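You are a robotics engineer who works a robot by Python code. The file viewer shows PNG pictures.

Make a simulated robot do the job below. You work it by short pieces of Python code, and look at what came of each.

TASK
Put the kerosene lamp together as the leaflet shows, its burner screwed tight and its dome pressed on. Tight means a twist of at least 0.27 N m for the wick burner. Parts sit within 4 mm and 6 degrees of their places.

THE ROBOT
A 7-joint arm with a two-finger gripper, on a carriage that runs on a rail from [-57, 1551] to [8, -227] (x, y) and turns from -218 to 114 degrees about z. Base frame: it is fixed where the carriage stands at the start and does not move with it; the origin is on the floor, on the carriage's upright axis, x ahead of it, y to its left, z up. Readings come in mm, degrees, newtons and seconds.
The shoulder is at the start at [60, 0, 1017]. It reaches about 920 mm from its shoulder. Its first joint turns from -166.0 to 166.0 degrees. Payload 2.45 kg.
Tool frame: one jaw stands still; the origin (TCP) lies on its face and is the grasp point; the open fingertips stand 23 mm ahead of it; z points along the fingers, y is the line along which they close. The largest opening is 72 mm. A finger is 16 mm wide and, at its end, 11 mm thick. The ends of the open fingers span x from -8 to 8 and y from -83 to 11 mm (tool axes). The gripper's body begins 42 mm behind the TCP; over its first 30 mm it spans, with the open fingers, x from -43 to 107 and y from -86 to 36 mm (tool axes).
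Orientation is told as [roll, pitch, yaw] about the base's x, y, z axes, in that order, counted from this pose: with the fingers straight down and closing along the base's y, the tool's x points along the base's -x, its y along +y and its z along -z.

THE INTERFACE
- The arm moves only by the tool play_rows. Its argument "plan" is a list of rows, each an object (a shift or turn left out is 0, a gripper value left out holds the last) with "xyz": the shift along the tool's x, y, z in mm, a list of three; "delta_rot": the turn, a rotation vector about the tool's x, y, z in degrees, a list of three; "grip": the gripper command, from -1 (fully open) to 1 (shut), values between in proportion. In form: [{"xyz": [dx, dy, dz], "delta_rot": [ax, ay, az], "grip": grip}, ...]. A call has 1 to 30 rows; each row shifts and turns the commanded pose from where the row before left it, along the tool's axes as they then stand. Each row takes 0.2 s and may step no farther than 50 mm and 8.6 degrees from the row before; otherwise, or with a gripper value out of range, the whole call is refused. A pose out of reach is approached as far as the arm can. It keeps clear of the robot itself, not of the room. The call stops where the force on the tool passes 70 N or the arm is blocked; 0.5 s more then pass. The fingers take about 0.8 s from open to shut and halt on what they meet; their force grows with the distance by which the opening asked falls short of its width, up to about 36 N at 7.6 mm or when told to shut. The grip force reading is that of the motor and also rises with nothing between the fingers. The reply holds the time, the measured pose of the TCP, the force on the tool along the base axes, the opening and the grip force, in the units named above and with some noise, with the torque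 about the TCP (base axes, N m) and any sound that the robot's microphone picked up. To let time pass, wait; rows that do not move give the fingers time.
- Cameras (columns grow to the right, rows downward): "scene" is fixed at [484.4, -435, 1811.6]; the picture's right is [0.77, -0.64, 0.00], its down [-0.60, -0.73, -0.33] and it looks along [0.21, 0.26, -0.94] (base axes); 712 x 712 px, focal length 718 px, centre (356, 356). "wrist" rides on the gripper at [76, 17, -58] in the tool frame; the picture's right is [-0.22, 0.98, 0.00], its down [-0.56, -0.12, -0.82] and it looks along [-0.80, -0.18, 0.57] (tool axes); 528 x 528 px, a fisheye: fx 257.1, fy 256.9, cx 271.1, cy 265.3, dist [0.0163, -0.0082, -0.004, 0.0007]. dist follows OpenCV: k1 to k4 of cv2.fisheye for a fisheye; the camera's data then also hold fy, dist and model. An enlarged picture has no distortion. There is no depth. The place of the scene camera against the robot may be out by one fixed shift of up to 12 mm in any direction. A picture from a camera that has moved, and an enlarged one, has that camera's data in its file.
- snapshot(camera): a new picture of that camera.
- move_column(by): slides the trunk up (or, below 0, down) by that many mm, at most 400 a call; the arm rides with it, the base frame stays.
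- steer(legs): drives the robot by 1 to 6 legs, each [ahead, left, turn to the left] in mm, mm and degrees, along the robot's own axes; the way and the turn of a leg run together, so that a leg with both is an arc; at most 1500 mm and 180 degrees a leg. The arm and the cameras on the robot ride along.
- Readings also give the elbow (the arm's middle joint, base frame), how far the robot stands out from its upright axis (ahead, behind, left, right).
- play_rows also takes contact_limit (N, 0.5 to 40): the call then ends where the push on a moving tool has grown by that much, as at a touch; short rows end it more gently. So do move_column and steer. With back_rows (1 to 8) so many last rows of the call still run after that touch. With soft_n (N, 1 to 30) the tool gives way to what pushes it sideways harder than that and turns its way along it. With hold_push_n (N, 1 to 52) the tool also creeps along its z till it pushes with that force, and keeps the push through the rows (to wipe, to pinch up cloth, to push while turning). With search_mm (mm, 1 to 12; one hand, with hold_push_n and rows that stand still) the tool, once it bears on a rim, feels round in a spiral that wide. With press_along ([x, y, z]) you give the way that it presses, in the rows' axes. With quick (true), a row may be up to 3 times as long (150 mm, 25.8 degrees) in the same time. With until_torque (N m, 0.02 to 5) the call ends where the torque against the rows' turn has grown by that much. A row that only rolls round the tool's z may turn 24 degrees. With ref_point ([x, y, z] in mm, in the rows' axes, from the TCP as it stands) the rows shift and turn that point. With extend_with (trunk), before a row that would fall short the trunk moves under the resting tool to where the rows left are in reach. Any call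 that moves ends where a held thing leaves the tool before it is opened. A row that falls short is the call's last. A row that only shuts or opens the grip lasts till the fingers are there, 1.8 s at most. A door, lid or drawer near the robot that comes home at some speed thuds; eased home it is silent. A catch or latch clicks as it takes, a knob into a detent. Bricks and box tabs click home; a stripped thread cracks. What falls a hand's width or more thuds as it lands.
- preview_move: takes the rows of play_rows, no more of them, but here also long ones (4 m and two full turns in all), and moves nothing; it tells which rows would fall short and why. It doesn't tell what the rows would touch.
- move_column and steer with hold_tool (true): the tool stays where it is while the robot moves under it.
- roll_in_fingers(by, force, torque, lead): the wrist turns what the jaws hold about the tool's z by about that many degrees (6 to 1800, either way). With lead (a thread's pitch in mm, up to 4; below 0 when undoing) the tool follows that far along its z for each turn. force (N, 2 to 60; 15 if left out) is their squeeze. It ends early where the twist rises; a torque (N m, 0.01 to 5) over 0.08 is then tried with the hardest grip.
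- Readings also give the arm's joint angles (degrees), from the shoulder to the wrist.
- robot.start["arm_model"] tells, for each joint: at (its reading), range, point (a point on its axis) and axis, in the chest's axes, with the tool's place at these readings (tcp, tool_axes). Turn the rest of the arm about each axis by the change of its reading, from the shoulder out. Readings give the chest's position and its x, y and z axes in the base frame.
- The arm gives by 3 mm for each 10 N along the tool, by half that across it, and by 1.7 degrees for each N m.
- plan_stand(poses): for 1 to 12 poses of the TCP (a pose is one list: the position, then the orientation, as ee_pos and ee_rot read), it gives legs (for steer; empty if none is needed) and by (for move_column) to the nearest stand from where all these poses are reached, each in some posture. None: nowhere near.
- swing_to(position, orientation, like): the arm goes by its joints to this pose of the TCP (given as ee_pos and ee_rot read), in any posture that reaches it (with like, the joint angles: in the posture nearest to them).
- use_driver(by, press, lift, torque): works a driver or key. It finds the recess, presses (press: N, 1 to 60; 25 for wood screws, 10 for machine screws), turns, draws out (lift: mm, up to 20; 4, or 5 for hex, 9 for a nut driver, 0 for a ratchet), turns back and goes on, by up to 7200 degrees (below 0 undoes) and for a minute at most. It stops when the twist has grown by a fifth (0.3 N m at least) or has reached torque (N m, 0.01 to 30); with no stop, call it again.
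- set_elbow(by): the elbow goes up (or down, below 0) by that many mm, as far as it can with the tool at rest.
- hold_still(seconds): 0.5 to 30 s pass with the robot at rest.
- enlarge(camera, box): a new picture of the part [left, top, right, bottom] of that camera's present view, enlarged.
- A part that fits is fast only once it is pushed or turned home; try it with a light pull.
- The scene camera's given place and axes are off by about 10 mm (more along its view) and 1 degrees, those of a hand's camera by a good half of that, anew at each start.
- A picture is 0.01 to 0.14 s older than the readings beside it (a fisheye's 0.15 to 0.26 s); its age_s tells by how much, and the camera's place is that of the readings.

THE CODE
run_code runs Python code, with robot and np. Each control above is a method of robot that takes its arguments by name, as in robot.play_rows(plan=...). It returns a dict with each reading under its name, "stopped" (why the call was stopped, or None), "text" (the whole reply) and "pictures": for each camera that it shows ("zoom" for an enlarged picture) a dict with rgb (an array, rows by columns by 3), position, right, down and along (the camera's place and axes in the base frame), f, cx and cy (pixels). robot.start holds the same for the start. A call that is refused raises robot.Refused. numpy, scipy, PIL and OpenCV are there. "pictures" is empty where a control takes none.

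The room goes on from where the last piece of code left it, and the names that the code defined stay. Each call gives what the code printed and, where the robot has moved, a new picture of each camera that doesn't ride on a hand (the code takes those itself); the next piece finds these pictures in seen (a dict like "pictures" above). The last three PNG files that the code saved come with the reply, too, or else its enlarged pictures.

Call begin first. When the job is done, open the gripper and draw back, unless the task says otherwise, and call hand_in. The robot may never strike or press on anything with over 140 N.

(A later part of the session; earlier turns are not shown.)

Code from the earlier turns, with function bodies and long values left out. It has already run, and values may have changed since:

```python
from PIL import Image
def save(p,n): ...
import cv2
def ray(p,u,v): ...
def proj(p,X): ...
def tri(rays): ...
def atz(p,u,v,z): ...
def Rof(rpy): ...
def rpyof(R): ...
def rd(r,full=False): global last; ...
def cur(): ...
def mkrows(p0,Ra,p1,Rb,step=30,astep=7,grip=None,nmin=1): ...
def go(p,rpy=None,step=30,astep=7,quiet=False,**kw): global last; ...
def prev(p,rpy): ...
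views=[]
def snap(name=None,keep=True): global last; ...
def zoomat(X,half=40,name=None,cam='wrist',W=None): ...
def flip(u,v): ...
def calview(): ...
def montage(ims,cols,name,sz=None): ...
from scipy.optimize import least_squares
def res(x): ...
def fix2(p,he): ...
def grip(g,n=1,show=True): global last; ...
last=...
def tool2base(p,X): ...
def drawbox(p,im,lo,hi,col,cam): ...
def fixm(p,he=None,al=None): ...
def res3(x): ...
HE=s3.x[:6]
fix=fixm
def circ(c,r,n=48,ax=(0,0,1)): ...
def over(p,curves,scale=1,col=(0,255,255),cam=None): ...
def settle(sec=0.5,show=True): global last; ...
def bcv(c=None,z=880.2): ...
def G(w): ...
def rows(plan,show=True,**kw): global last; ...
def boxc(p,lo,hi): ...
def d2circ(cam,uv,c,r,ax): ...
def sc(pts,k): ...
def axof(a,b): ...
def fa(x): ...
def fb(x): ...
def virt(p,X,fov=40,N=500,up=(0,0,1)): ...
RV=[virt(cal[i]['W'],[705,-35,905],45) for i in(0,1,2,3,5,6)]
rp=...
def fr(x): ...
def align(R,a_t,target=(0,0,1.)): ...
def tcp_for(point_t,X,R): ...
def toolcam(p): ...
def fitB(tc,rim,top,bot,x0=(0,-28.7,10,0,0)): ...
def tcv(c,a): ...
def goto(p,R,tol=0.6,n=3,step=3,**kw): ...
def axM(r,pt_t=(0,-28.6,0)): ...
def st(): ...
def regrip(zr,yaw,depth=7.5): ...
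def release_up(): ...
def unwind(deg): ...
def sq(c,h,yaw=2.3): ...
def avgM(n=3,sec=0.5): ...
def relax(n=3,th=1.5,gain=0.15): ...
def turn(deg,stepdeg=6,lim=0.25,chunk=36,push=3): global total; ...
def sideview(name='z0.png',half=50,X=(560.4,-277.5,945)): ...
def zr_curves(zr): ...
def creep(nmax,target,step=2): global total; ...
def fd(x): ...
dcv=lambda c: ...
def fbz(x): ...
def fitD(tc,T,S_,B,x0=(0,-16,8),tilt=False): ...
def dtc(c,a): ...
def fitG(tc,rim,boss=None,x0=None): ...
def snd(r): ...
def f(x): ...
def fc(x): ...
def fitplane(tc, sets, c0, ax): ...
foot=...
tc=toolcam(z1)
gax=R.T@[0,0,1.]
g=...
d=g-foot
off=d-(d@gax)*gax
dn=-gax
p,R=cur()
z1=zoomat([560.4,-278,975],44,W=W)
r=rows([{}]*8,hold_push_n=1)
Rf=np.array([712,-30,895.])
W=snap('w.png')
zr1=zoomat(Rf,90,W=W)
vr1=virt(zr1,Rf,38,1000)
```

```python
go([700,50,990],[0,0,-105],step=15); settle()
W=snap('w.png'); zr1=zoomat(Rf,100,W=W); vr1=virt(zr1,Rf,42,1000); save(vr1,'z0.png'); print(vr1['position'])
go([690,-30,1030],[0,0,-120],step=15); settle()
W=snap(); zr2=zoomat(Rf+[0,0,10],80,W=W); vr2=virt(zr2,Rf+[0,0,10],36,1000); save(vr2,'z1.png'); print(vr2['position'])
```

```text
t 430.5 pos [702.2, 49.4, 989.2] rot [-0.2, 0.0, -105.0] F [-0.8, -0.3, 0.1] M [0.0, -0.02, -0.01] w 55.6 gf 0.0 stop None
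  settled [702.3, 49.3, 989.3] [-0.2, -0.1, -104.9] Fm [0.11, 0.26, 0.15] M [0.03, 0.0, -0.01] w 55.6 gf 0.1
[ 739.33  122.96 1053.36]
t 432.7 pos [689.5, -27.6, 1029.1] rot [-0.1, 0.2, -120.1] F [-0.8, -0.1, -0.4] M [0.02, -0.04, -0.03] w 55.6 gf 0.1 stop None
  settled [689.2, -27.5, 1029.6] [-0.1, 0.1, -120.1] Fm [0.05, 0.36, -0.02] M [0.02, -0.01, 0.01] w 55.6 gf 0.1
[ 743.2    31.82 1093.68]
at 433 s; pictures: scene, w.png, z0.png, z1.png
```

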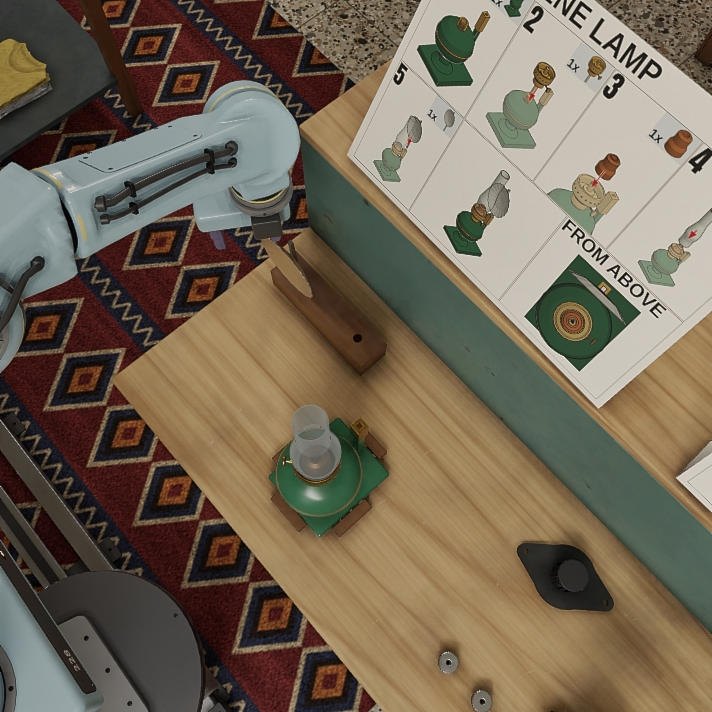

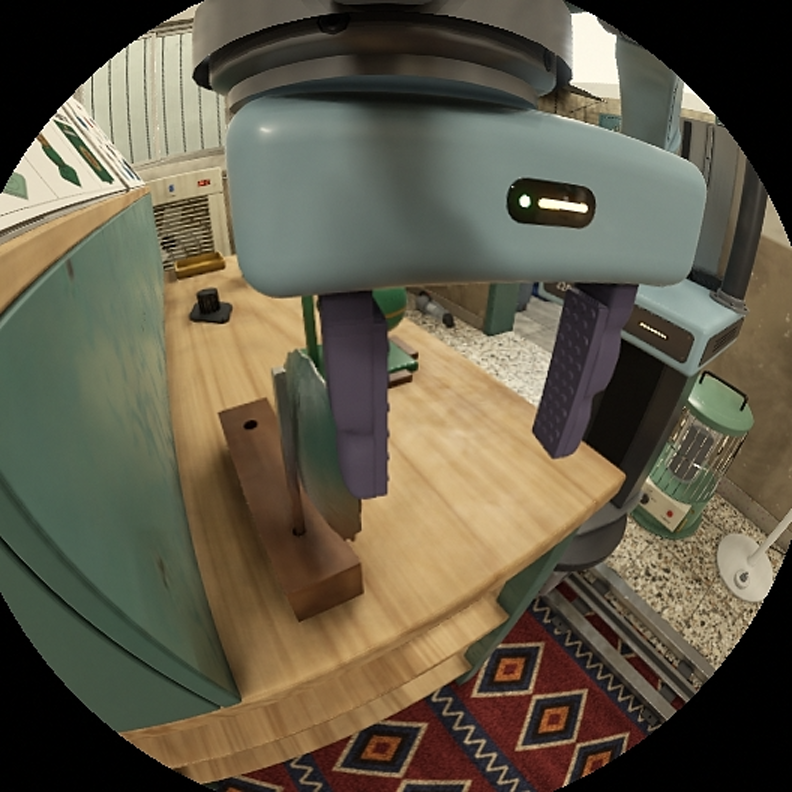

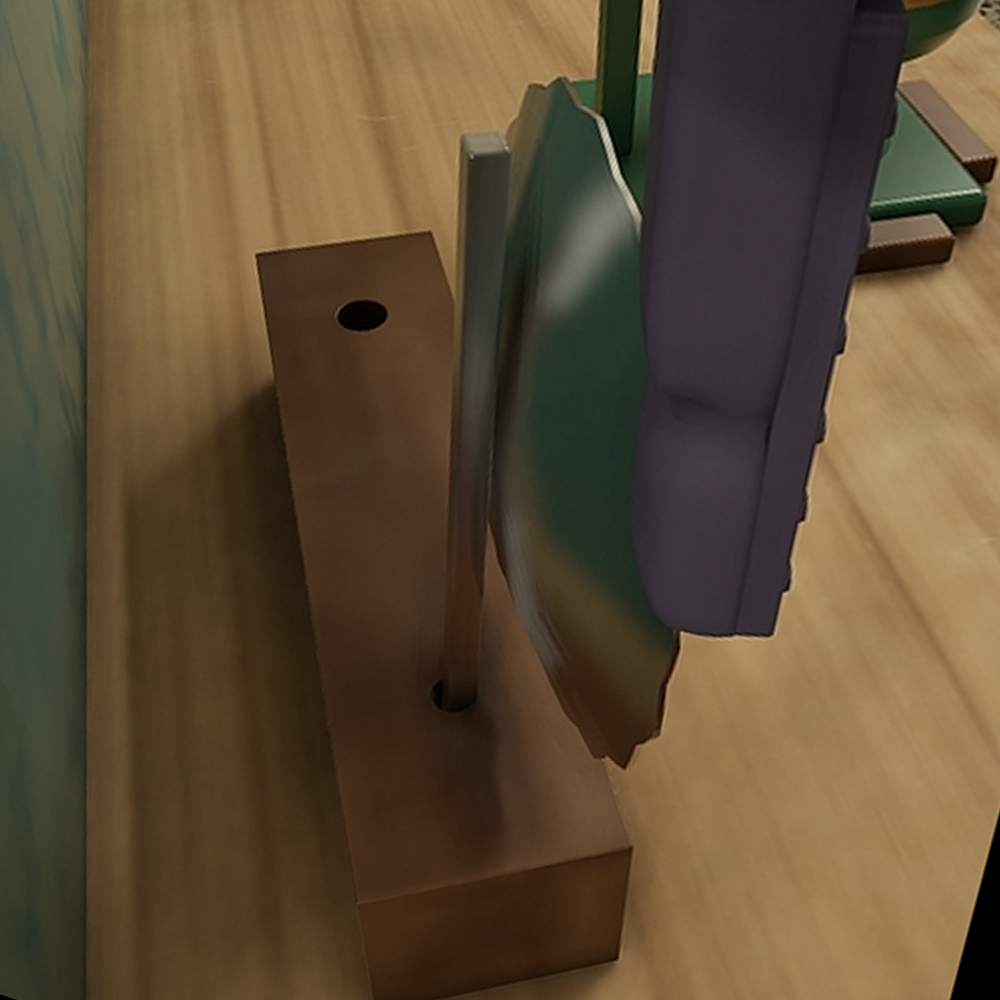

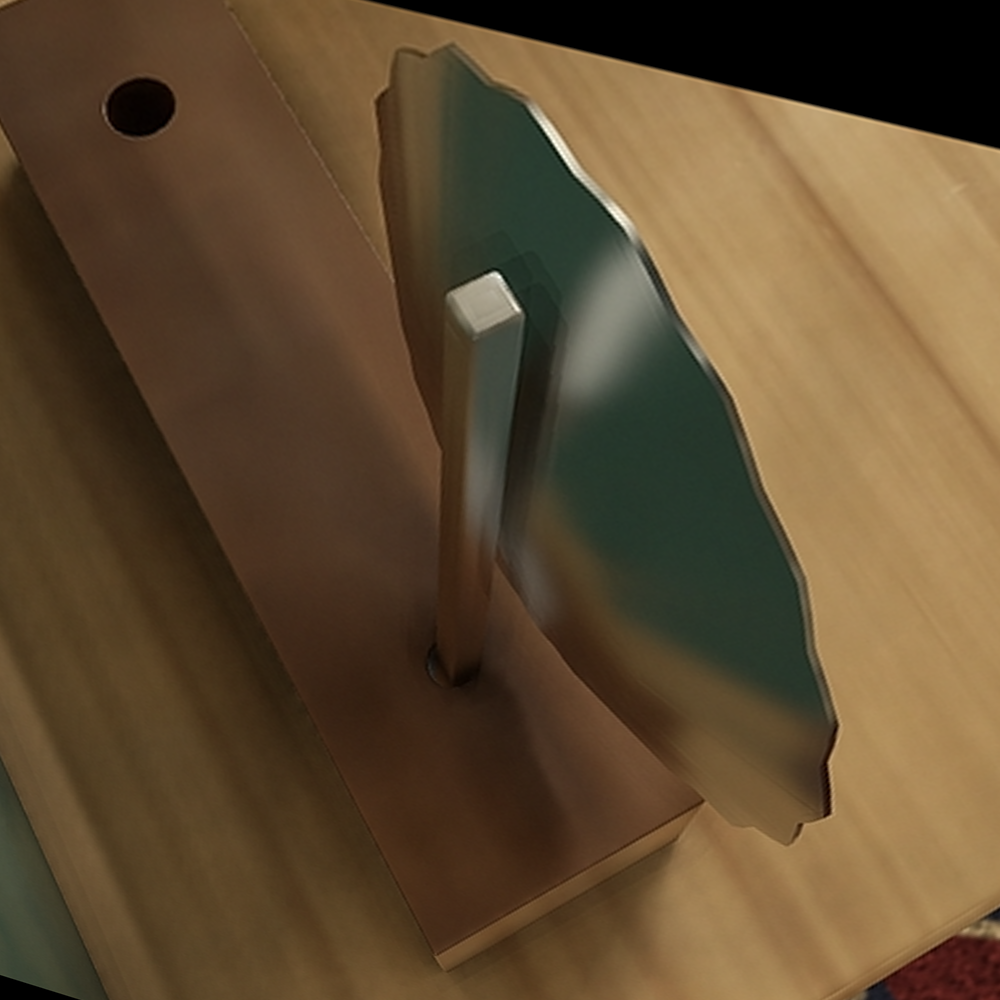

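```python
top=tri([ray(vr1,485,143),ray(vr2,484,304)]); print('top',top)
print('hole',tri([ray(vr1,453,694),ray(vr2,454,663)]),'burner hole',tri([ray(vr1,362,315),ray(vr2,140,107)]))
print('rod at hole',atz(vr1,460,692,841.5),atz(vr2,458,662,841.5))
print('corners',[atz(vr2,*q,top[0][2]) for q in((445,293),(497,270),(526,316),(472,340))])
print('hole dia',np.linalg.norm(atz(vr2,427,663,841.5)-atz(vr2,481,663,841.5)))
rp2=[[(560,78),(607,125),(640,215),(678,650),(660,735),(625,768),(528,88)],[(452,44),(530,98),(630,225),(725,390),(803,580),(838,725),(832,815),(790,843),(398,50),(375,100)]]
def fr(x):
    return np.concatenate([d2circ(v,np.array(q,float),x[:3],x[3],[np.cos(x[4]),np.sin(x[4]),x[5]]) for v,q in zip(RV+[vr1,vr2],rp+rp2)])
sr=least_squares(fr,[702,-30,906,55,0.05,0.04]);print(sr.x,np.degrees(sr.x[4]),np.abs(sr.fun).max())
print('wall',atz(vr1,87,300,800),atz(vr1,87,900,800))
```

```text
top (array([714.12, -29.04, 963.56]), [0.0, 0.0])
hole (array([721.78, -27.22, 845.33]), [0.1, 0.1]) burner hole (array([ 726.96, -152.01,  844.08]), [0.2, 0.2])
rod at hole [719.95 -30.22 841.5 ] [720.83 -27.98 841.5 ]
corners [array([716.9 , -31.74, 963.56]), array([711.4 , -31.72, 963.56]), array([711.16, -26.13, 963.56]), array([716.81, -26.18, 963.56])]
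hole dia 9.072853824742237
[700.87 -30.2  908.13  55.55   0.05   0.06] 2.5827435170306936 7.440278893928397
wall [ 810.06 -233.26  800.  ] [801.27 -21.32 800.  ]
at 433 s; pictures: none, as the robot has not moved
```

```python
Hr=np.array([721.3,-30.0,841.5]); Rt0=np.array([714.2,-30.0,961.0])
R1=Rof([0,-3,2.6])
rows([{'grip':G(26)}],show=False)
go([680,-25,1040],[0,0,-40],step=15); go(tcp_for(np.array([2,-12,40]),Rt0,R1),R1,step=10); settle()
W=snap('w.png'); z1=zoomat(Rt0,44,W=W)
Image.fromarray(over(z1,[sq(Rt0,3,2.6)],2,cam=fix2(z1,HE))).save('z0.png')
```

```text
t 436.5 pos [679.1, -27.4, 1040.3] rot [0.0, -0.3, -40.0] F [-0.6, 0.1, -0.5] M [0.0, 0.02, 0.0] w 25.7 gf 0.0 stop None
t 438.2 pos [712.4, -17.7, 1002.1] rot [0.0, -3.0, 2.5] F [0.5, 0.2, -0.5] M [-0.01, 0.04, 0.0] w 25.7 gf 0.0 stop None
  settled [712.5, -18.0, 1001.8] [-0.1, -3.1, 2.3] Fm [-0.12, 0.16, -0.06] M [0.01, 0.01, 0.02] w 25.7 gf 0.1
at 439 s; pictures: scene, w.png, z0.png
```

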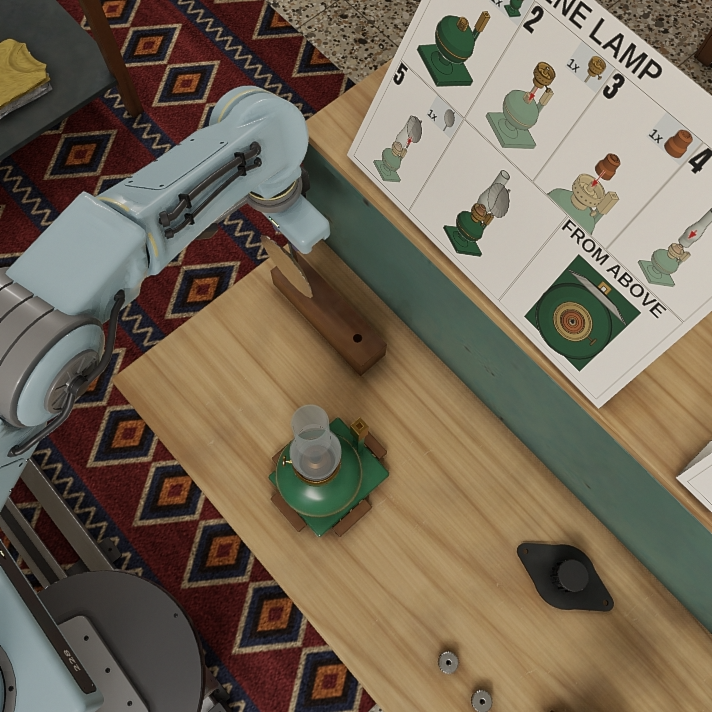

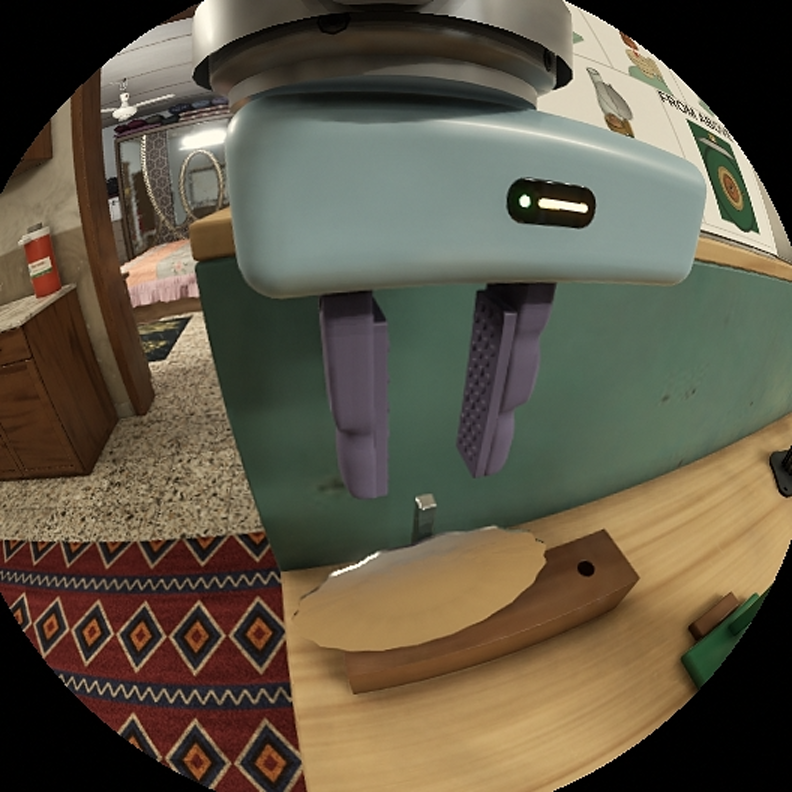

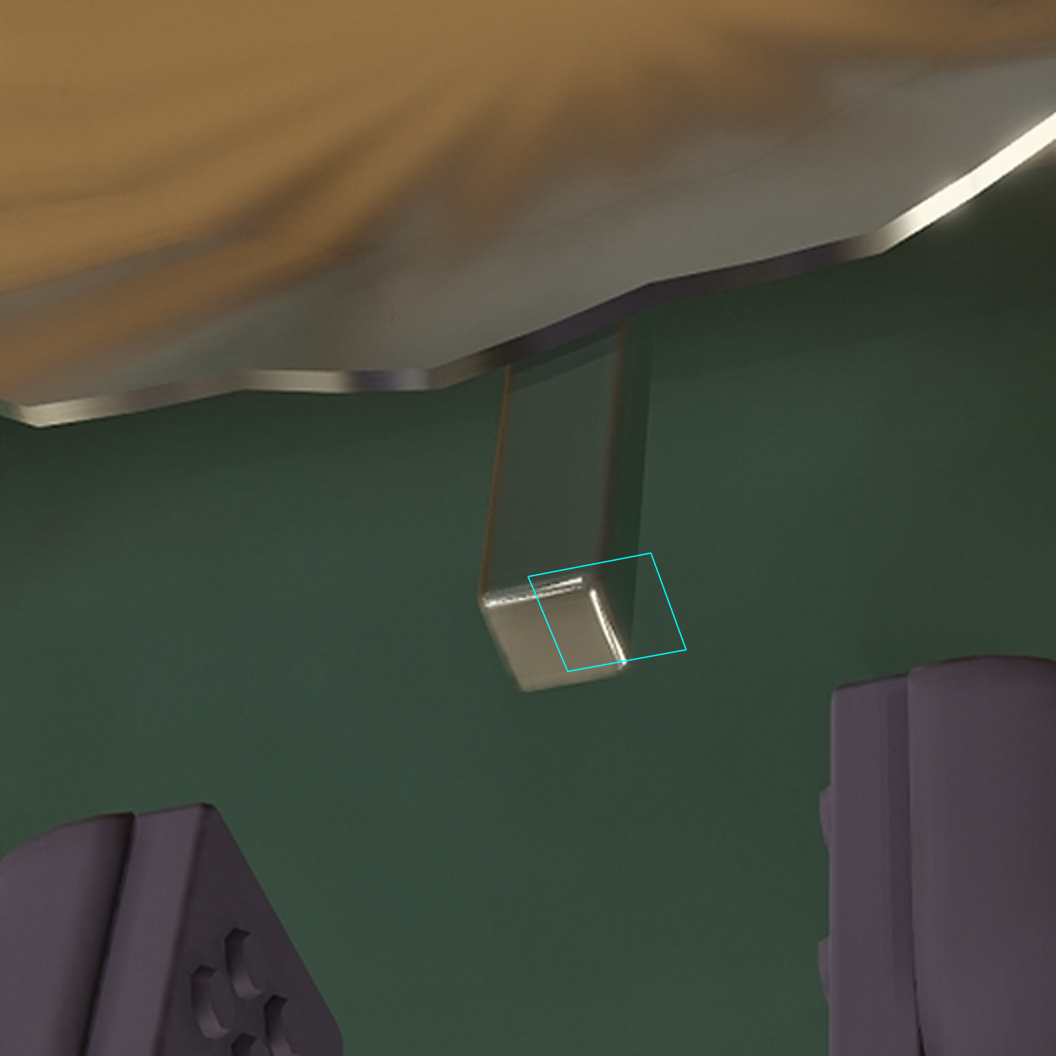

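```python
Rt1=atz(fix2(z1,HE),*sc((554,632),2),961); print(Rt1)
go(tcp_for(np.array([2,-9,7]),Rt1,R1),R1,step=4,contact_limit=2); settle()
W=snap('w.png'); z1=zoomat(tool2base(W,[2,-9,10]),44,W=W)
Image.fromarray(over(z1,[sq(Rt1,3,2.6)],2,cam=fix2(z1,HE))).save('z0.png'); p,R=cur(); print(R.T@(Rt1-p))
```

```text
[714.84 -32.83 961.  ]
t 441.0 pos [714.9, -23.3, 967.8] rot [-0.1, -2.9, 2.9] F [-0.7, -0.8, 1.6] M [-0.05, 0.01, -0.01] w 25.7 gf 0.1 stop None
  settled [714.9, -23.2, 967.6] [-0.1, -2.9, 2.9] Fm [0.06, -0.04, 0.31] M [-0.01, 0.01, 0.01] w 25.7 gf 0.0
[ 0.88 -9.6   6.58]
at 442 s; pictures: scene, w.png, z0.png
```

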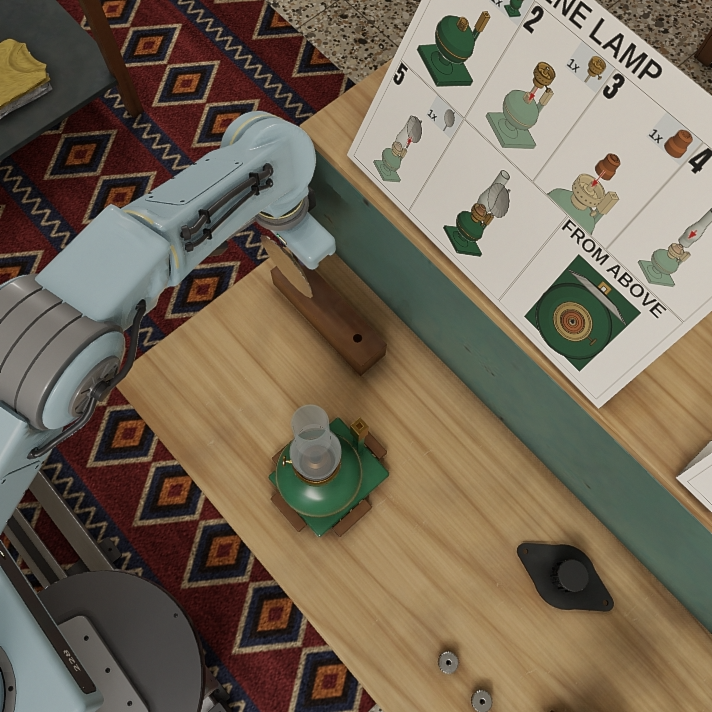

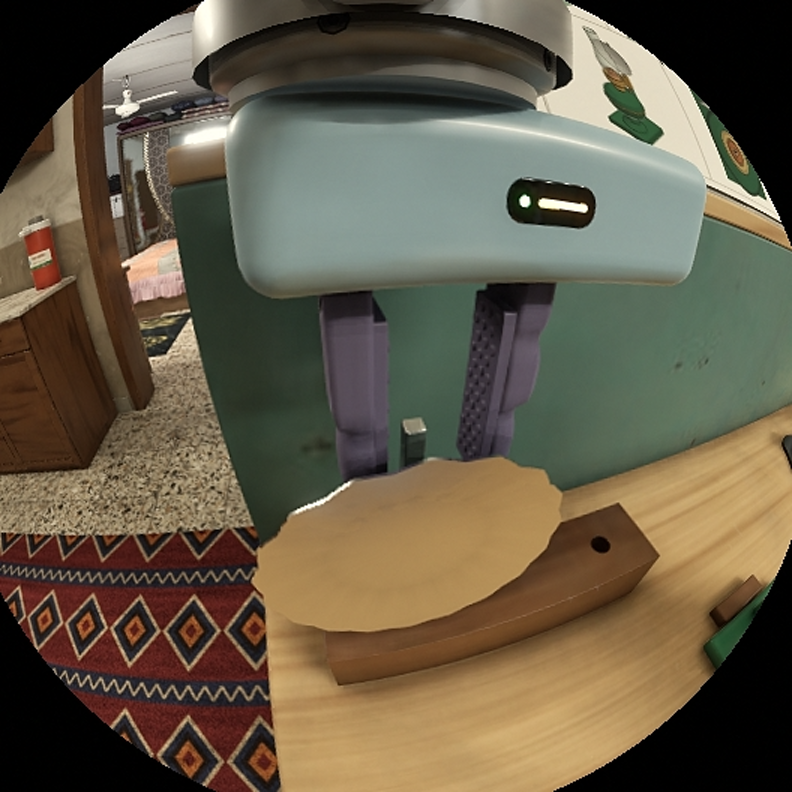

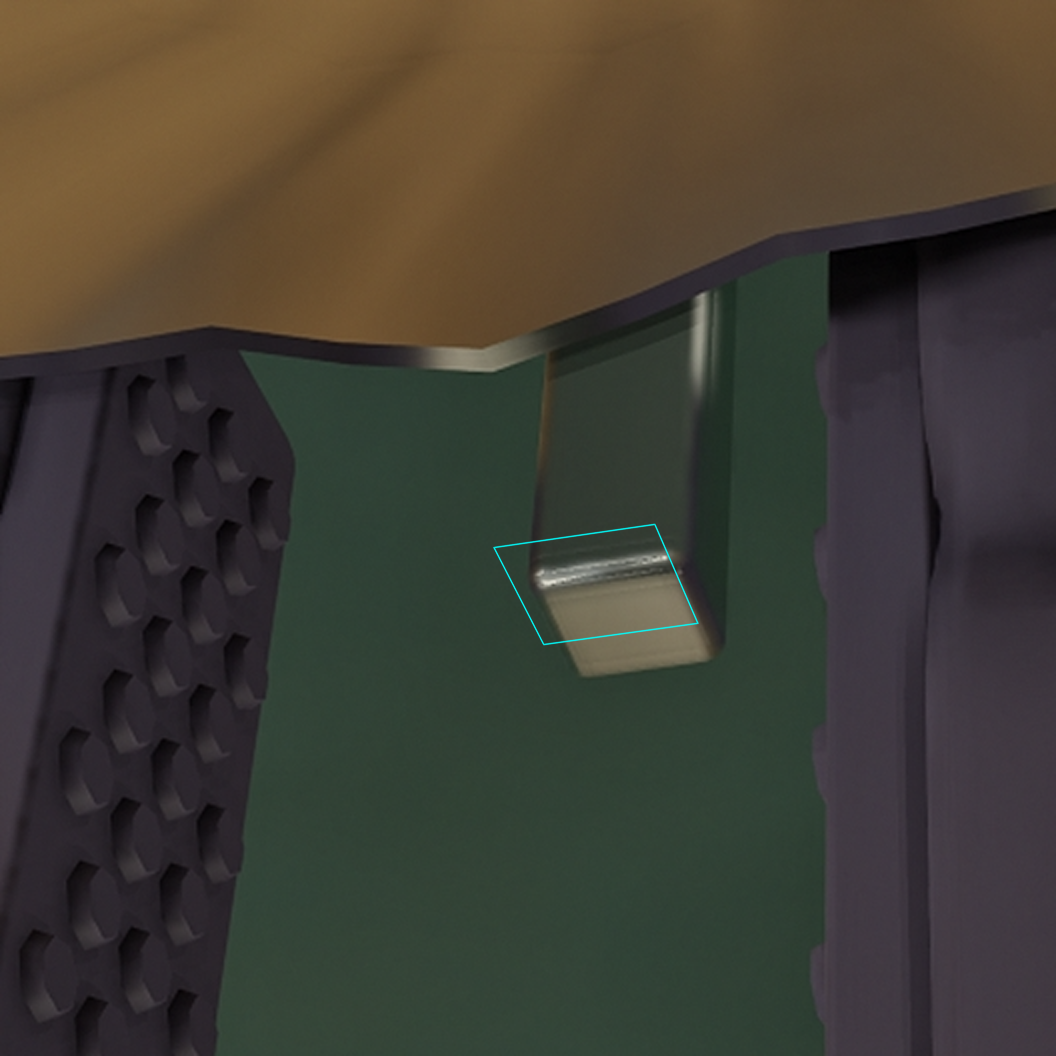

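```python
rows([{'xyz':[0,-2.7,0]},{'xyz':[0,-2.7,0]}]); rows([{'grip':G(12)}],show=False); rows([{'grip':1}]); settle()
W=snap(); z1=zoomat(tool2base(W,[2,-5,10]),44,W=W); save(z1,'z0.png')
def spin(deg,pt,step=4,**kw):
    """turn about the vertical through base point pt; deg>0 is anticlockwise from above"""
    p,R=cur(); n=int(np.ceil(abs(deg)/step)); rv=R.T@np.array([0,0,1.])*deg/n
    return rows([{'delta_rot':[float(x) for x in rv]}]*n,ref_point=[float(x) for x in R.T@(np.array(pt)-p)],**kw)
p,R=cur(); topn=p+R@[-0.5,-3,6.5]; AXr=np.array([topn[0]+6,topn[1],960]); print(topn,AXr)
for d in (-30,-35,-32):
    r=spin(d,AXr,contact_limit=5)
    if r['stopped']: break
settle(); print(last['joint angles']); W=snap('w.png')
```

```text
t 442.2 pos [717.1, -29.3, 966.8] rot [-0.1, -2.9, 2.9] F [-0.1, -0.5, 0.2] M [0.01, 0.01, 0.02] w 25.7 gf 0.1 stop None
t 443.6 pos [717.1, -29.2, 966.8] rot [0.0, -2.9, 2.9] F [-0.9, 0.4, 0.9] M [0.0, 0.01, 0.01] w 6.1 gf 34.9 stop None
  settled [717.1, -29.1, 966.8] [0.0, -2.9, 2.9] Fm [0.0, -0.06, 0.0] M [0.07, 0.03, 0.0] w 6.1 gf 35.3
[718.08 -32.05 960.33] [724.08 -32.05 960.  ]
t 446.1 pos [721.0, -28.0, 966.1] rot [0.0, -2.4, -17.4] F [3.5, 1.2, -0.2] M [0.03, 0.13, 0.04] w 6.5 gf 35.1 stop stopped in row 7: the force on the tool changed by as much as was asked; the commanded pose now lies on the row's line, as far along as the tool got
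  settled [721.1, -28.1, 966.1] [0.1, -2.2, -17.3] Fm [3.03, 0.34, -0.14] M [0.0, 0.15, 0.09] w 6.5 gf 35.1
[-14.3, 58.2, 3.8, 58.6, -25.1, 72.1, 16.1]
at 447 s; pictures: scene, z0.png, w.png
```

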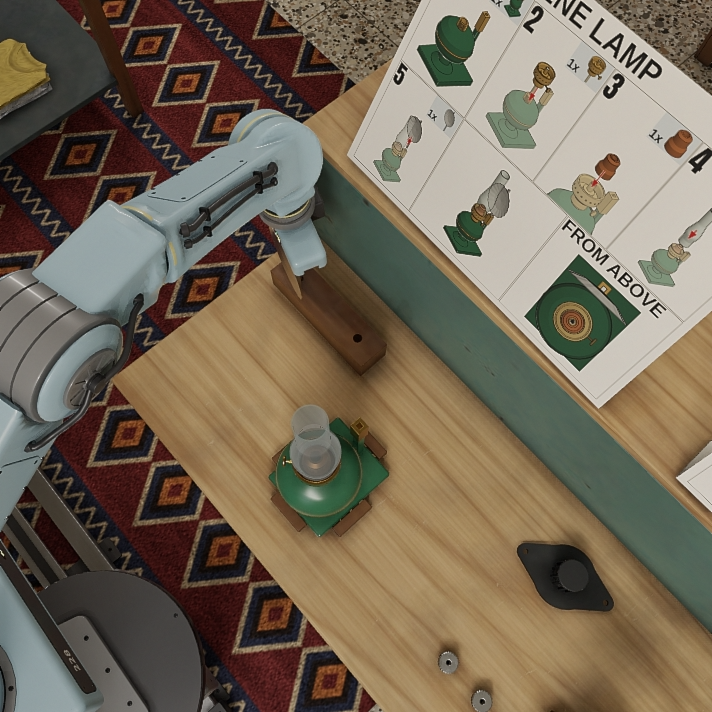

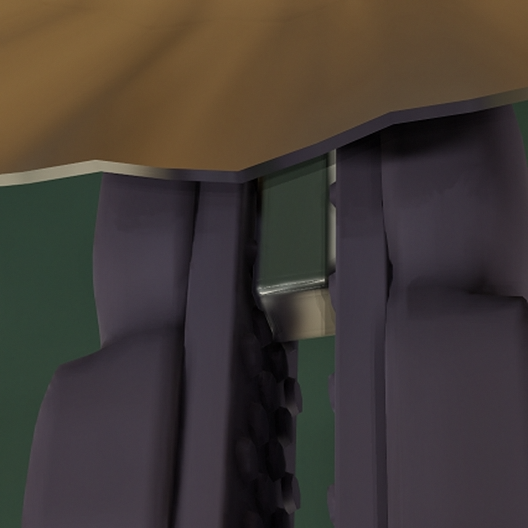

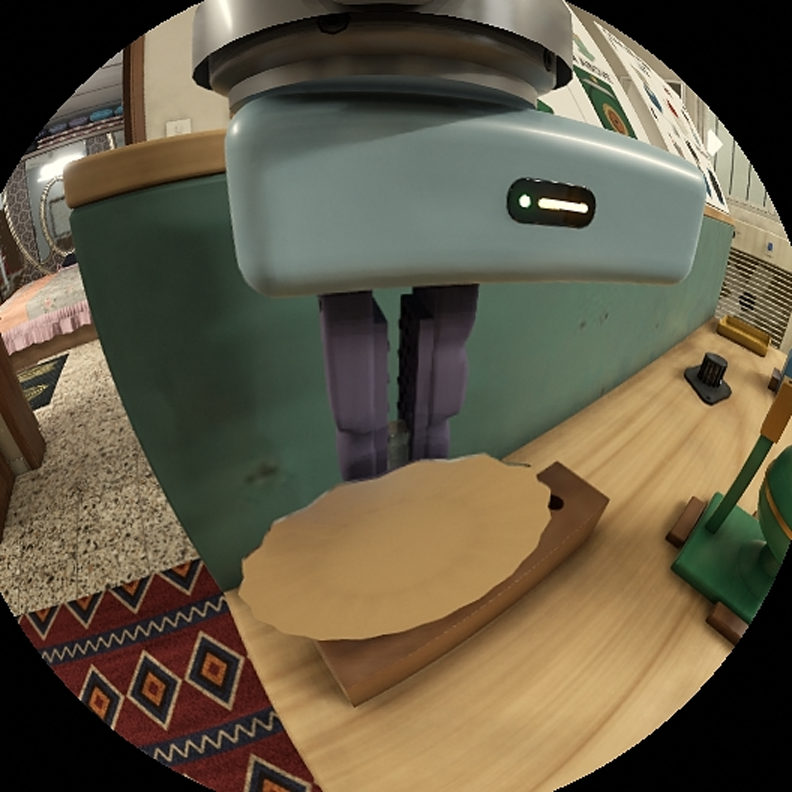

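```python
def rdM(n=4):
    Ms=[];Fs=[]
    for i in range(n):
        r=settle(0.5,show=False); Ms.append(r['moment']); Fs.append(r['mean force'])
    print(last['ee_pos'],last['ee_rot'],'F',np.mean(Fs,0),'M',np.mean(Ms,0),'w',last['grip_width']); return np.mean(Fs,0),np.mean(Ms,0)
F,M=rdM()
for i in range(3):
    R=cur()[1]; F[2]=0
    if np.linalg.norm(F)<0.7: break
    rows([{'xyz':list(R.T@F*0.4)}],show=False); F,M=rdM()
```

```text
[721.1, -28.2, 966.1] [0.1, -2.4, -17.2] F [2.95 0.13 0.09] M [0.01 0.14 0.06] w 5.7
[721.3, -28.2, 966.3] [0.1, -2.3, -17.2] F [2.02 0.05 0.05] M [0.   0.16 0.04] w 5.7
[721.4, -28.3, 966.2] [0.1, -2.3, -17.2] F [1.65 0.3  0.18] M [0.   0.18 0.04] w 5.7
[722.8, -26.9, 966.5] [0.1, -2.1, -17.3] F [-0.9  -0.03  0.14] M [-0.    0.27  0.02] w 5.7
at 456 s; pictures: scene
```

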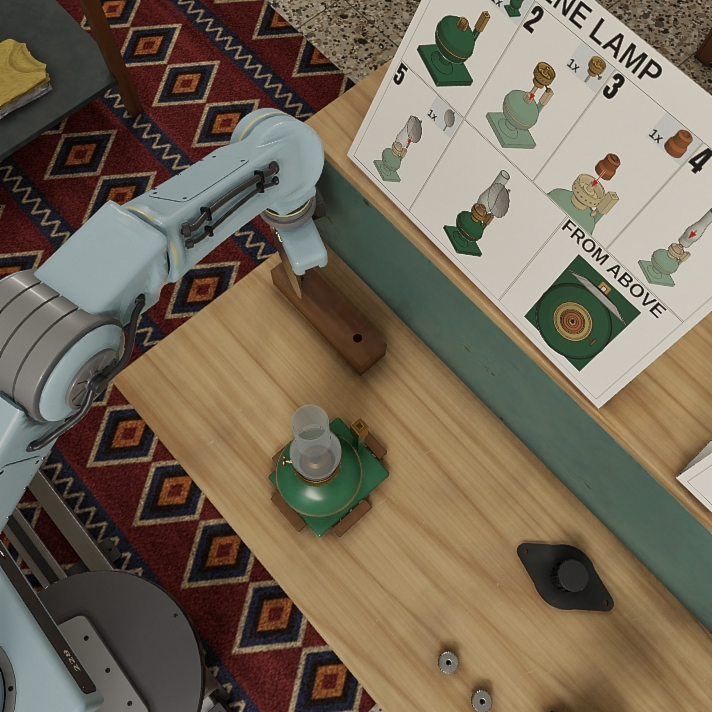

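```python
def tiltabout(rvb,pt,n=2):
    p,R=cur(); rv=R.T@np.array(rvb,float)/n
    return rows([{'delta_rot':[float(x) for x in rv]}]*n,ref_point=[float(x) for x in R.T@(np.array(pt)-p)],show=False)
def unload(nmax=5,depth=140):
    for i in range(nmax):
        F,M=rdM(3); p,R=cur(); c=p+R@np.array([0,-3,depth])
        Mc=M-np.cross((c-p)/1000,F); Mc[2]=0; F[2]=0
        if np.linalg.norm(Mc)<0.05 and np.linalg.norm(F)<0.7: break
        rv=Mc*3.0; nr=np.linalg.norm(rv); rv=rv*min(1,0.8/max(nr,1e-6))
        rows([{'delta_rot':[float(x) for x in R.T@rv],'xyz':[float(x) for x in R.T@F*0.4]}],ref_point=[0,-3,depth],show=False)
unload()
```

```text
[722.8, -26.9, 966.4] [0.1, -2.1, -17.3] F [-1.11 -0.07 -0.11] M [-0.02  0.25 -0.01] w 5.7
[722.8, -27.0, 966.4] [0.0, -2.1, -17.2] F [ 0.83 -0.01  0.07] M [-0.02  0.06  0.  ] w 5.7
[724.2, -26.9, 966.2] [-0.6, -1.9, -17.3] F [-0.38 -0.73  0.1 ] M [-0.08  0.07  0.  ] w 5.7
[723.9, -30.0, 966.5] [0.0, -1.4, -17.2] F [-0.79  0.09 -0.01] M [ 0.    0.1  -0.02] w 5.7
[724.2, -29.3, 966.7] [0.0, -1.5, -17.1] F [-0.61  0.06  0.1 ] M [-0.    0.07 -0.01] w 5.7
at 466 s; pictures: scene
```

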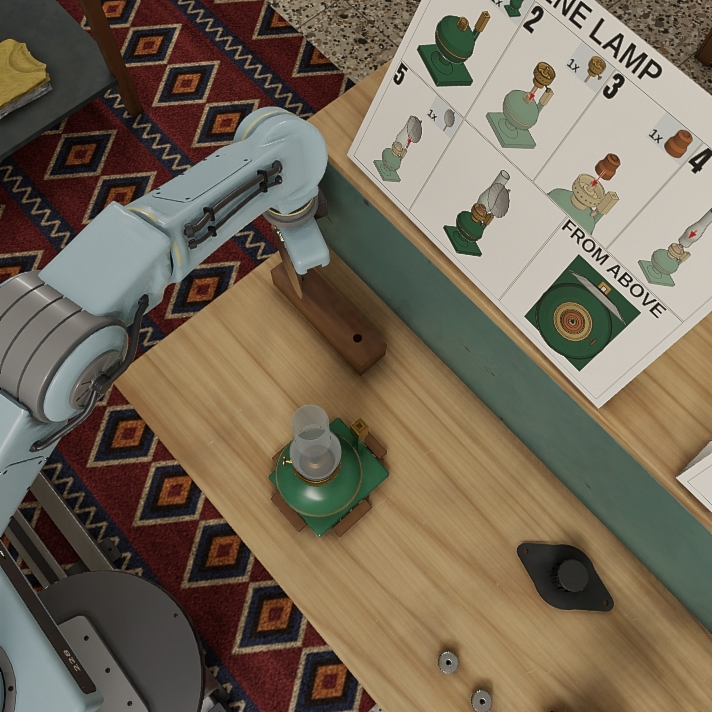

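```python
for i in range(10):
    p,R=cur()
    rows([{'delta_rot':[float(x) for x in R.T@np.array([0,0,-1.5])]}]*2,ref_point=[-0.5,-3,6.5],show=False)
    F,M=rdM(2)
    if M[2]>0.08 or last['grip_width']>6.6: break
    if np.linalg.norm(F[:2])>2 or np.linalg.norm(M[:2])>0.2: unload(2)
```

```text
[724.8, -28.2, 967.1] [-0.4, -1.5, -20.5] F [-0.43  0.26 -0.27] M [ 0.04  0.03 -0.01] w 5.7
[723.1, -29.1, 966.3] [-0.3, -1.7, -23.2] F [ 0.05 -0.24 -0.11] M [-0.01  0.01 -0.01] w 5.7
[723.4, -29.5, 966.3] [-0.2, -1.6, -26.3] F [ 0.86 -0.39  0.18] M [-0.02  0.01  0.01] w 5.7
[723.7, -28.5, 965.3] [-0.4, -1.6, -29.0] F [-0.39 -1.92 -0.12] M [0.11 0.25 0.04] w 5.7
[723.7, -28.5, 965.4] [-0.4, -1.6, -29.0] F [-0.55 -2.06 -0.08] M [0.1  0.25 0.03] w 5.7
[725.1, -28.9, 967.1] [0.0, -1.1, -29.5] F [-0.26 -1.03 -0.09] M [-0.11  0.07  0.  ] w 5.7
[725.7, -30.2, 965.2] [0.4, -0.8, -32.2] F [-0.48  0.76  0.  ] M [ 0.03  0.12 -0.03] w 5.7
[726.0, -30.1, 965.4] [0.2, -0.8, -35.6] F [0.13 0.24 0.18] M [-0.04  0.02 -0.02] w 5.7
[726.1, -30.3, 965.6] [0.5, -0.7, -38.2] F [-0.48  0.38  0.08] M [-0.17  0.09  0.01] w 5.7
[726.1, -30.3, 965.7] [0.1, -0.8, -41.3] F [0.03 0.24 0.06] M [0.   0.01 0.01] w 5.7
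[726.0, -31.2, 967.2] [0.1, -0.7, -44.2] F [ 0.33  0.12 -0.24] M [-0.04  0.03 -0.01] w 5.7
[727.0, -32.0, 966.9] [0.0, -0.7, -47.5] F [-3.19 -0.48 -0.41] M [-0.07  0.17  0.01] w 5.7
[727.0, -32.0, 967.0] [0.0, -0.7, -47.5] F [-3.48 -0.41 -0.32] M [-0.08  0.16  0.  ] w 5.7
[723.0, -31.4, 967.4] [0.9, -1.3, -47.7] F [ 4.3   0.63 -0.1 ] M [ 0.01  0.25 -0.01] w 5.7
at 491 s; pictures: scene
```

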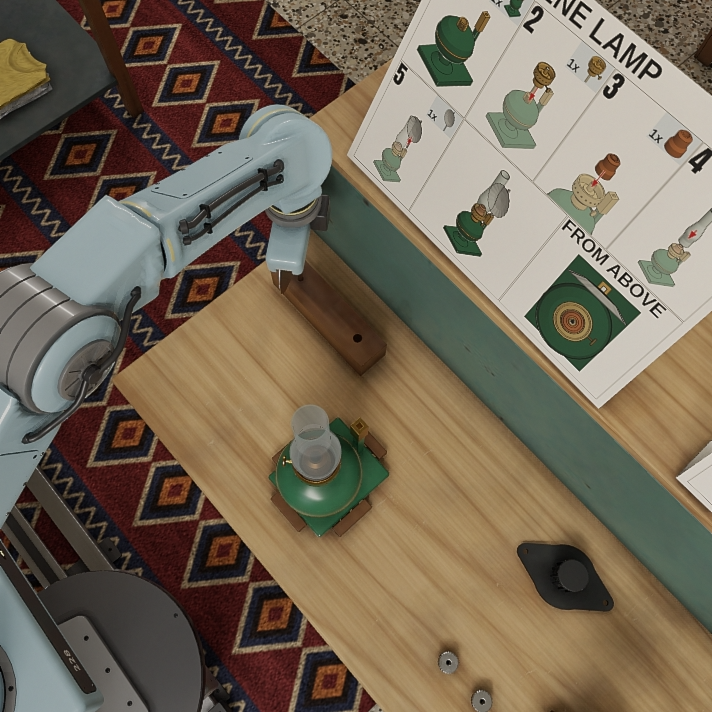

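```python
def spin_to(yaw,pt_t,step=6):
    for i in range(40):
        y=last['ee_rot'][2]; d=(yaw-y+180)%360-180
        if abs(d)<1: break
        d=float(np.clip(d,-step,step)); p,R=cur()
        F=np.array(last.get('mean force') or last['ft_force']);F[2]=0
        rows([{'delta_rot':[float(x) for x in R.T@np.array([0,0,d/2])],'xyz':[float(x) for x in R.T@F*0.1]}]*2,ref_point=pt_t,show=False)
        F,M=rdM(1)
        if abs(M[2])>0.12 or last['grip_width']>6.8 or np.linalg.norm(F)>8: print('STOP'); return False
        if np.linalg.norm(M[:2])>0.25: unload(2)
    return True
unload(2)
spin_to(-97,[-0.5,-3,6.5]); print(last['joint angles']); W=snap('w.png')
```

```text
[726.6, -31.8, 967.7] [-0.1, -0.8, -47.6] F [-2.73 -1.93 -0.34] M [-0.09  0.16 -0.01] w 5.7
[723.7, -32.1, 968.1] [0.8, -1.1, -47.6] F [ 3.2   0.61 -0.14] M [-0.11  0.17 -0.03] w 5.7
[725.4, -33.6, 967.0] [0.4, -0.5, -53.4] F [-0.86  1.53  1.63] M [-0.03  0.11  0.01] w 5.7
[725.9, -33.5, 966.8] [0.1, -0.6, -59.3] F [-1.86  0.01  0.2 ] M [-0.04  0.2   0.02] w 5.7
[725.7, -33.0, 965.9] [0.1, -0.7, -65.4] F [-0.27  0.3   0.15] M [-0.04  0.02  0.  ] w 5.7
[726.2, -32.8, 967.0] [0.2, -0.8, -71.7] F [-0.21 -0.23 -0.01] M [-0.01  0.07 -0.01] w 5.7
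[725.1, -33.5, 968.0] [0.3, -0.7, -77.4] F [-0.67 -0.19 -1.09] M [0.02 0.09 0.01] w 5.7
[725.8, -34.8, 966.9] [-0.1, -0.8, -83.5] F [-1.89  0.2  -0.06] M [-0.04  0.31  0.  ] w 5.7
[725.8, -34.8, 966.8] [-0.1, -0.8, -83.5] F [-2.48 -0.15 -0.67] M [-0.01  0.26  0.  ] w 5.7
[724.6, -34.9, 966.3] [0.4, -0.6, -83.5] F [-0.22 -0.03 -0.73] M [-0.01  0.07 -0.  ] w 5.7
[724.4, -35.1, 966.0] [0.5, -0.5, -89.3] F [-0.08  0.24 -0.94] M [0.03 0.09 0.01] w 5.7
[723.6, -33.4, 966.2] [0.3, -0.7, -95.4] F [-1.22 -0.49 -0.77] M [-0.09  0.2   0.01] w 5.7
[723.7, -33.5, 966.7] [0.3, -0.9, -96.9] F [-1.44  0.02 -1.05] M [-0.1   0.2   0.02] w 5.7
[-21.3, 60.4, -14.5, 55.0, -9.3, 77.9, 83.8]
at 511 s; pictures: scene, w.png
```

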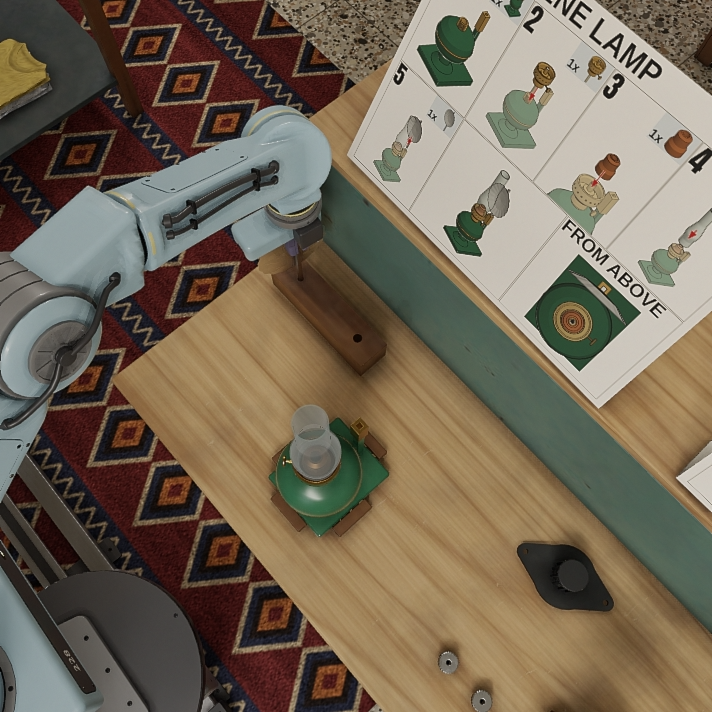

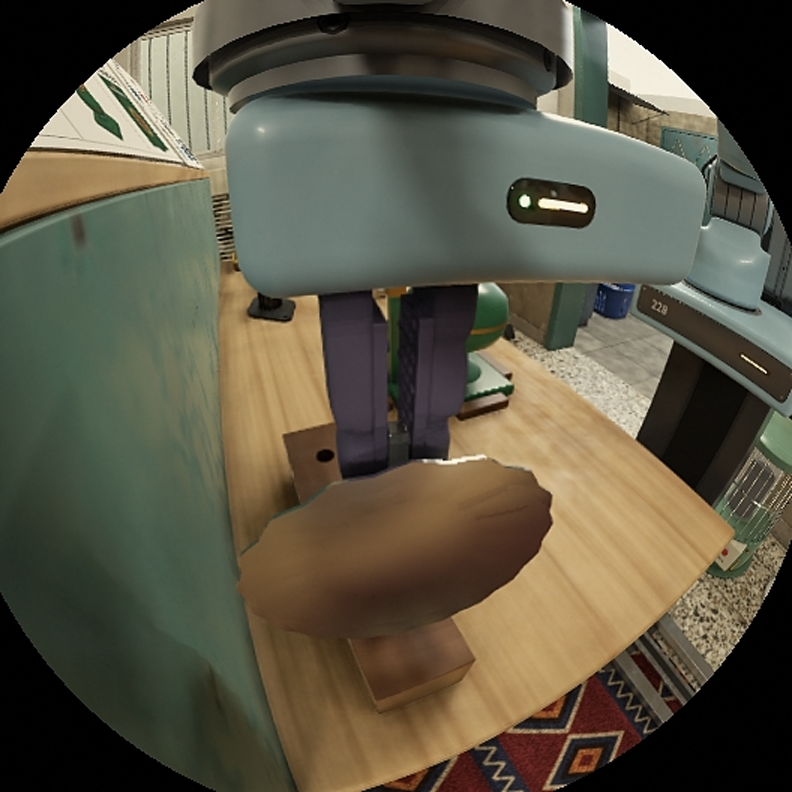

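```python
def findv(p): return min(views,key=lambda v:np.linalg.norm(v['ee_pos']-np.array(p)))
va,vb,vc_=findv([714.9,-23.2,967.6]),findv([721.1,-28.1,966.1]),findv([713.6,69.3,1012.6])
print('board top corner',tri([ray(fix(va),*flip(168,146)),ray(fix(vb),*flip(66,168)),ray(fix(vc_),*flip(85,305))]))
print('board low corner',tri([ray(fix(va),*flip(172,184)),ray(fix(vb),*flip(70,207)),ray(fix(vc_),*flip(95,352))]))
print('leaflet corner',tri([ray(fix(vc_),*flip(126,238)),ray(fix(findv([562.2,-258.7,1180.3])),*flip(124,377)),ray(fix(findv([561.2,-253.4,1187.3])),*flip(129,384))]))
unload(2)
rows([{'grip':G(22)}]); rows([{'xyz':[0,2.5,0]},{'xyz':[0,2.5,0]}]); rows([{'xyz':[-1,0.5,-8]}]*3); settle()
p,R=cur(); R2=Rof([0,24,-97])
go(tcp_for(np.array([6,-10,9]),[720.5,-30,961],R2)+[0,-12,26],R2,step=6,astep=4); settle(); print(last['joint angles'])
W=snap('w.png'); z1=zoomat([720.5,-30,961],44,W=W)
Image.fromarray(over(z1,[sq(np.array([720.5,-30,961]),3,-97)],2,cam=fix2(z1,HE))).save('z0.png')
```

```text
board top corner (array([ 798.48,   50.51, 1047.07]), [1.5, 1.4, 0.2])
board low corner (array([ 800.36,   51.09, 1031.53]), [0.2, 0.2, 0.0])
leaflet corner (array([ 817.46,  -22.62, 1052.97]), [0.0, 1.5, 1.5])
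[723.7, -33.5, 966.7] [0.3, -0.8, -96.9] F [-1.24 -0.44 -1.17] M [-0.06  0.22  0.01] w 5.7
[724.7, -34.8, 967.5] [0.3, -0.7, -96.9] F [-1.09  0.3  -0.67] M [0.04 0.16 0.02] w 5.7
t 515.5 pos [725.1, -34.9, 967.5] rot [0.3, -0.8, -96.9] F [-0.9, 0.7, -0.4] M [0.03, 0.05, 0.0] w 22.0 gf 0.0 stop None
t 516.4 pos [729.2, -34.1, 967.3] rot [0.4, -0.7, -96.9] F [-0.3, 0.3, 0.4] M [-0.03, 0.01, 0.02] w 22.0 gf 0.1 stop None
t 517.5 pos [729.8, -38.8, 990.7] rot [0.4, -0.8, -96.9] F [-0.2, 0.5, -0.6] M [0.0, -0.03, -0.01] w 22.0 gf 0.0 stop None
  settled [729.8, -38.6, 990.7] [0.5, -0.7, -96.9] Fm [-0.04, 0.11, -0.23] M [-0.02, -0.02, 0.01] w 22.0 gf 0.1
t 519.9 pos [732.2, -52.2, 992.1] rot [-0.1, 24.2, -97.1] F [0.7, -0.2, -0.3] M [-0.01, -0.05, -0.01] w 22.0 gf 0.1 stop None
  settled [731.9, -52.7, 992.5] [-0.1, 24.2, -97.1] Fm [0.07, 0.2, -0.39] M [0.01, 0.01, -0.02] w 22.0 gf 0.0
[-7.6, 55.4, -0.5, 62.7, 9.2, 69.0, 71.4]
at 520 s; pictures: scene, w.png, z0.png
```

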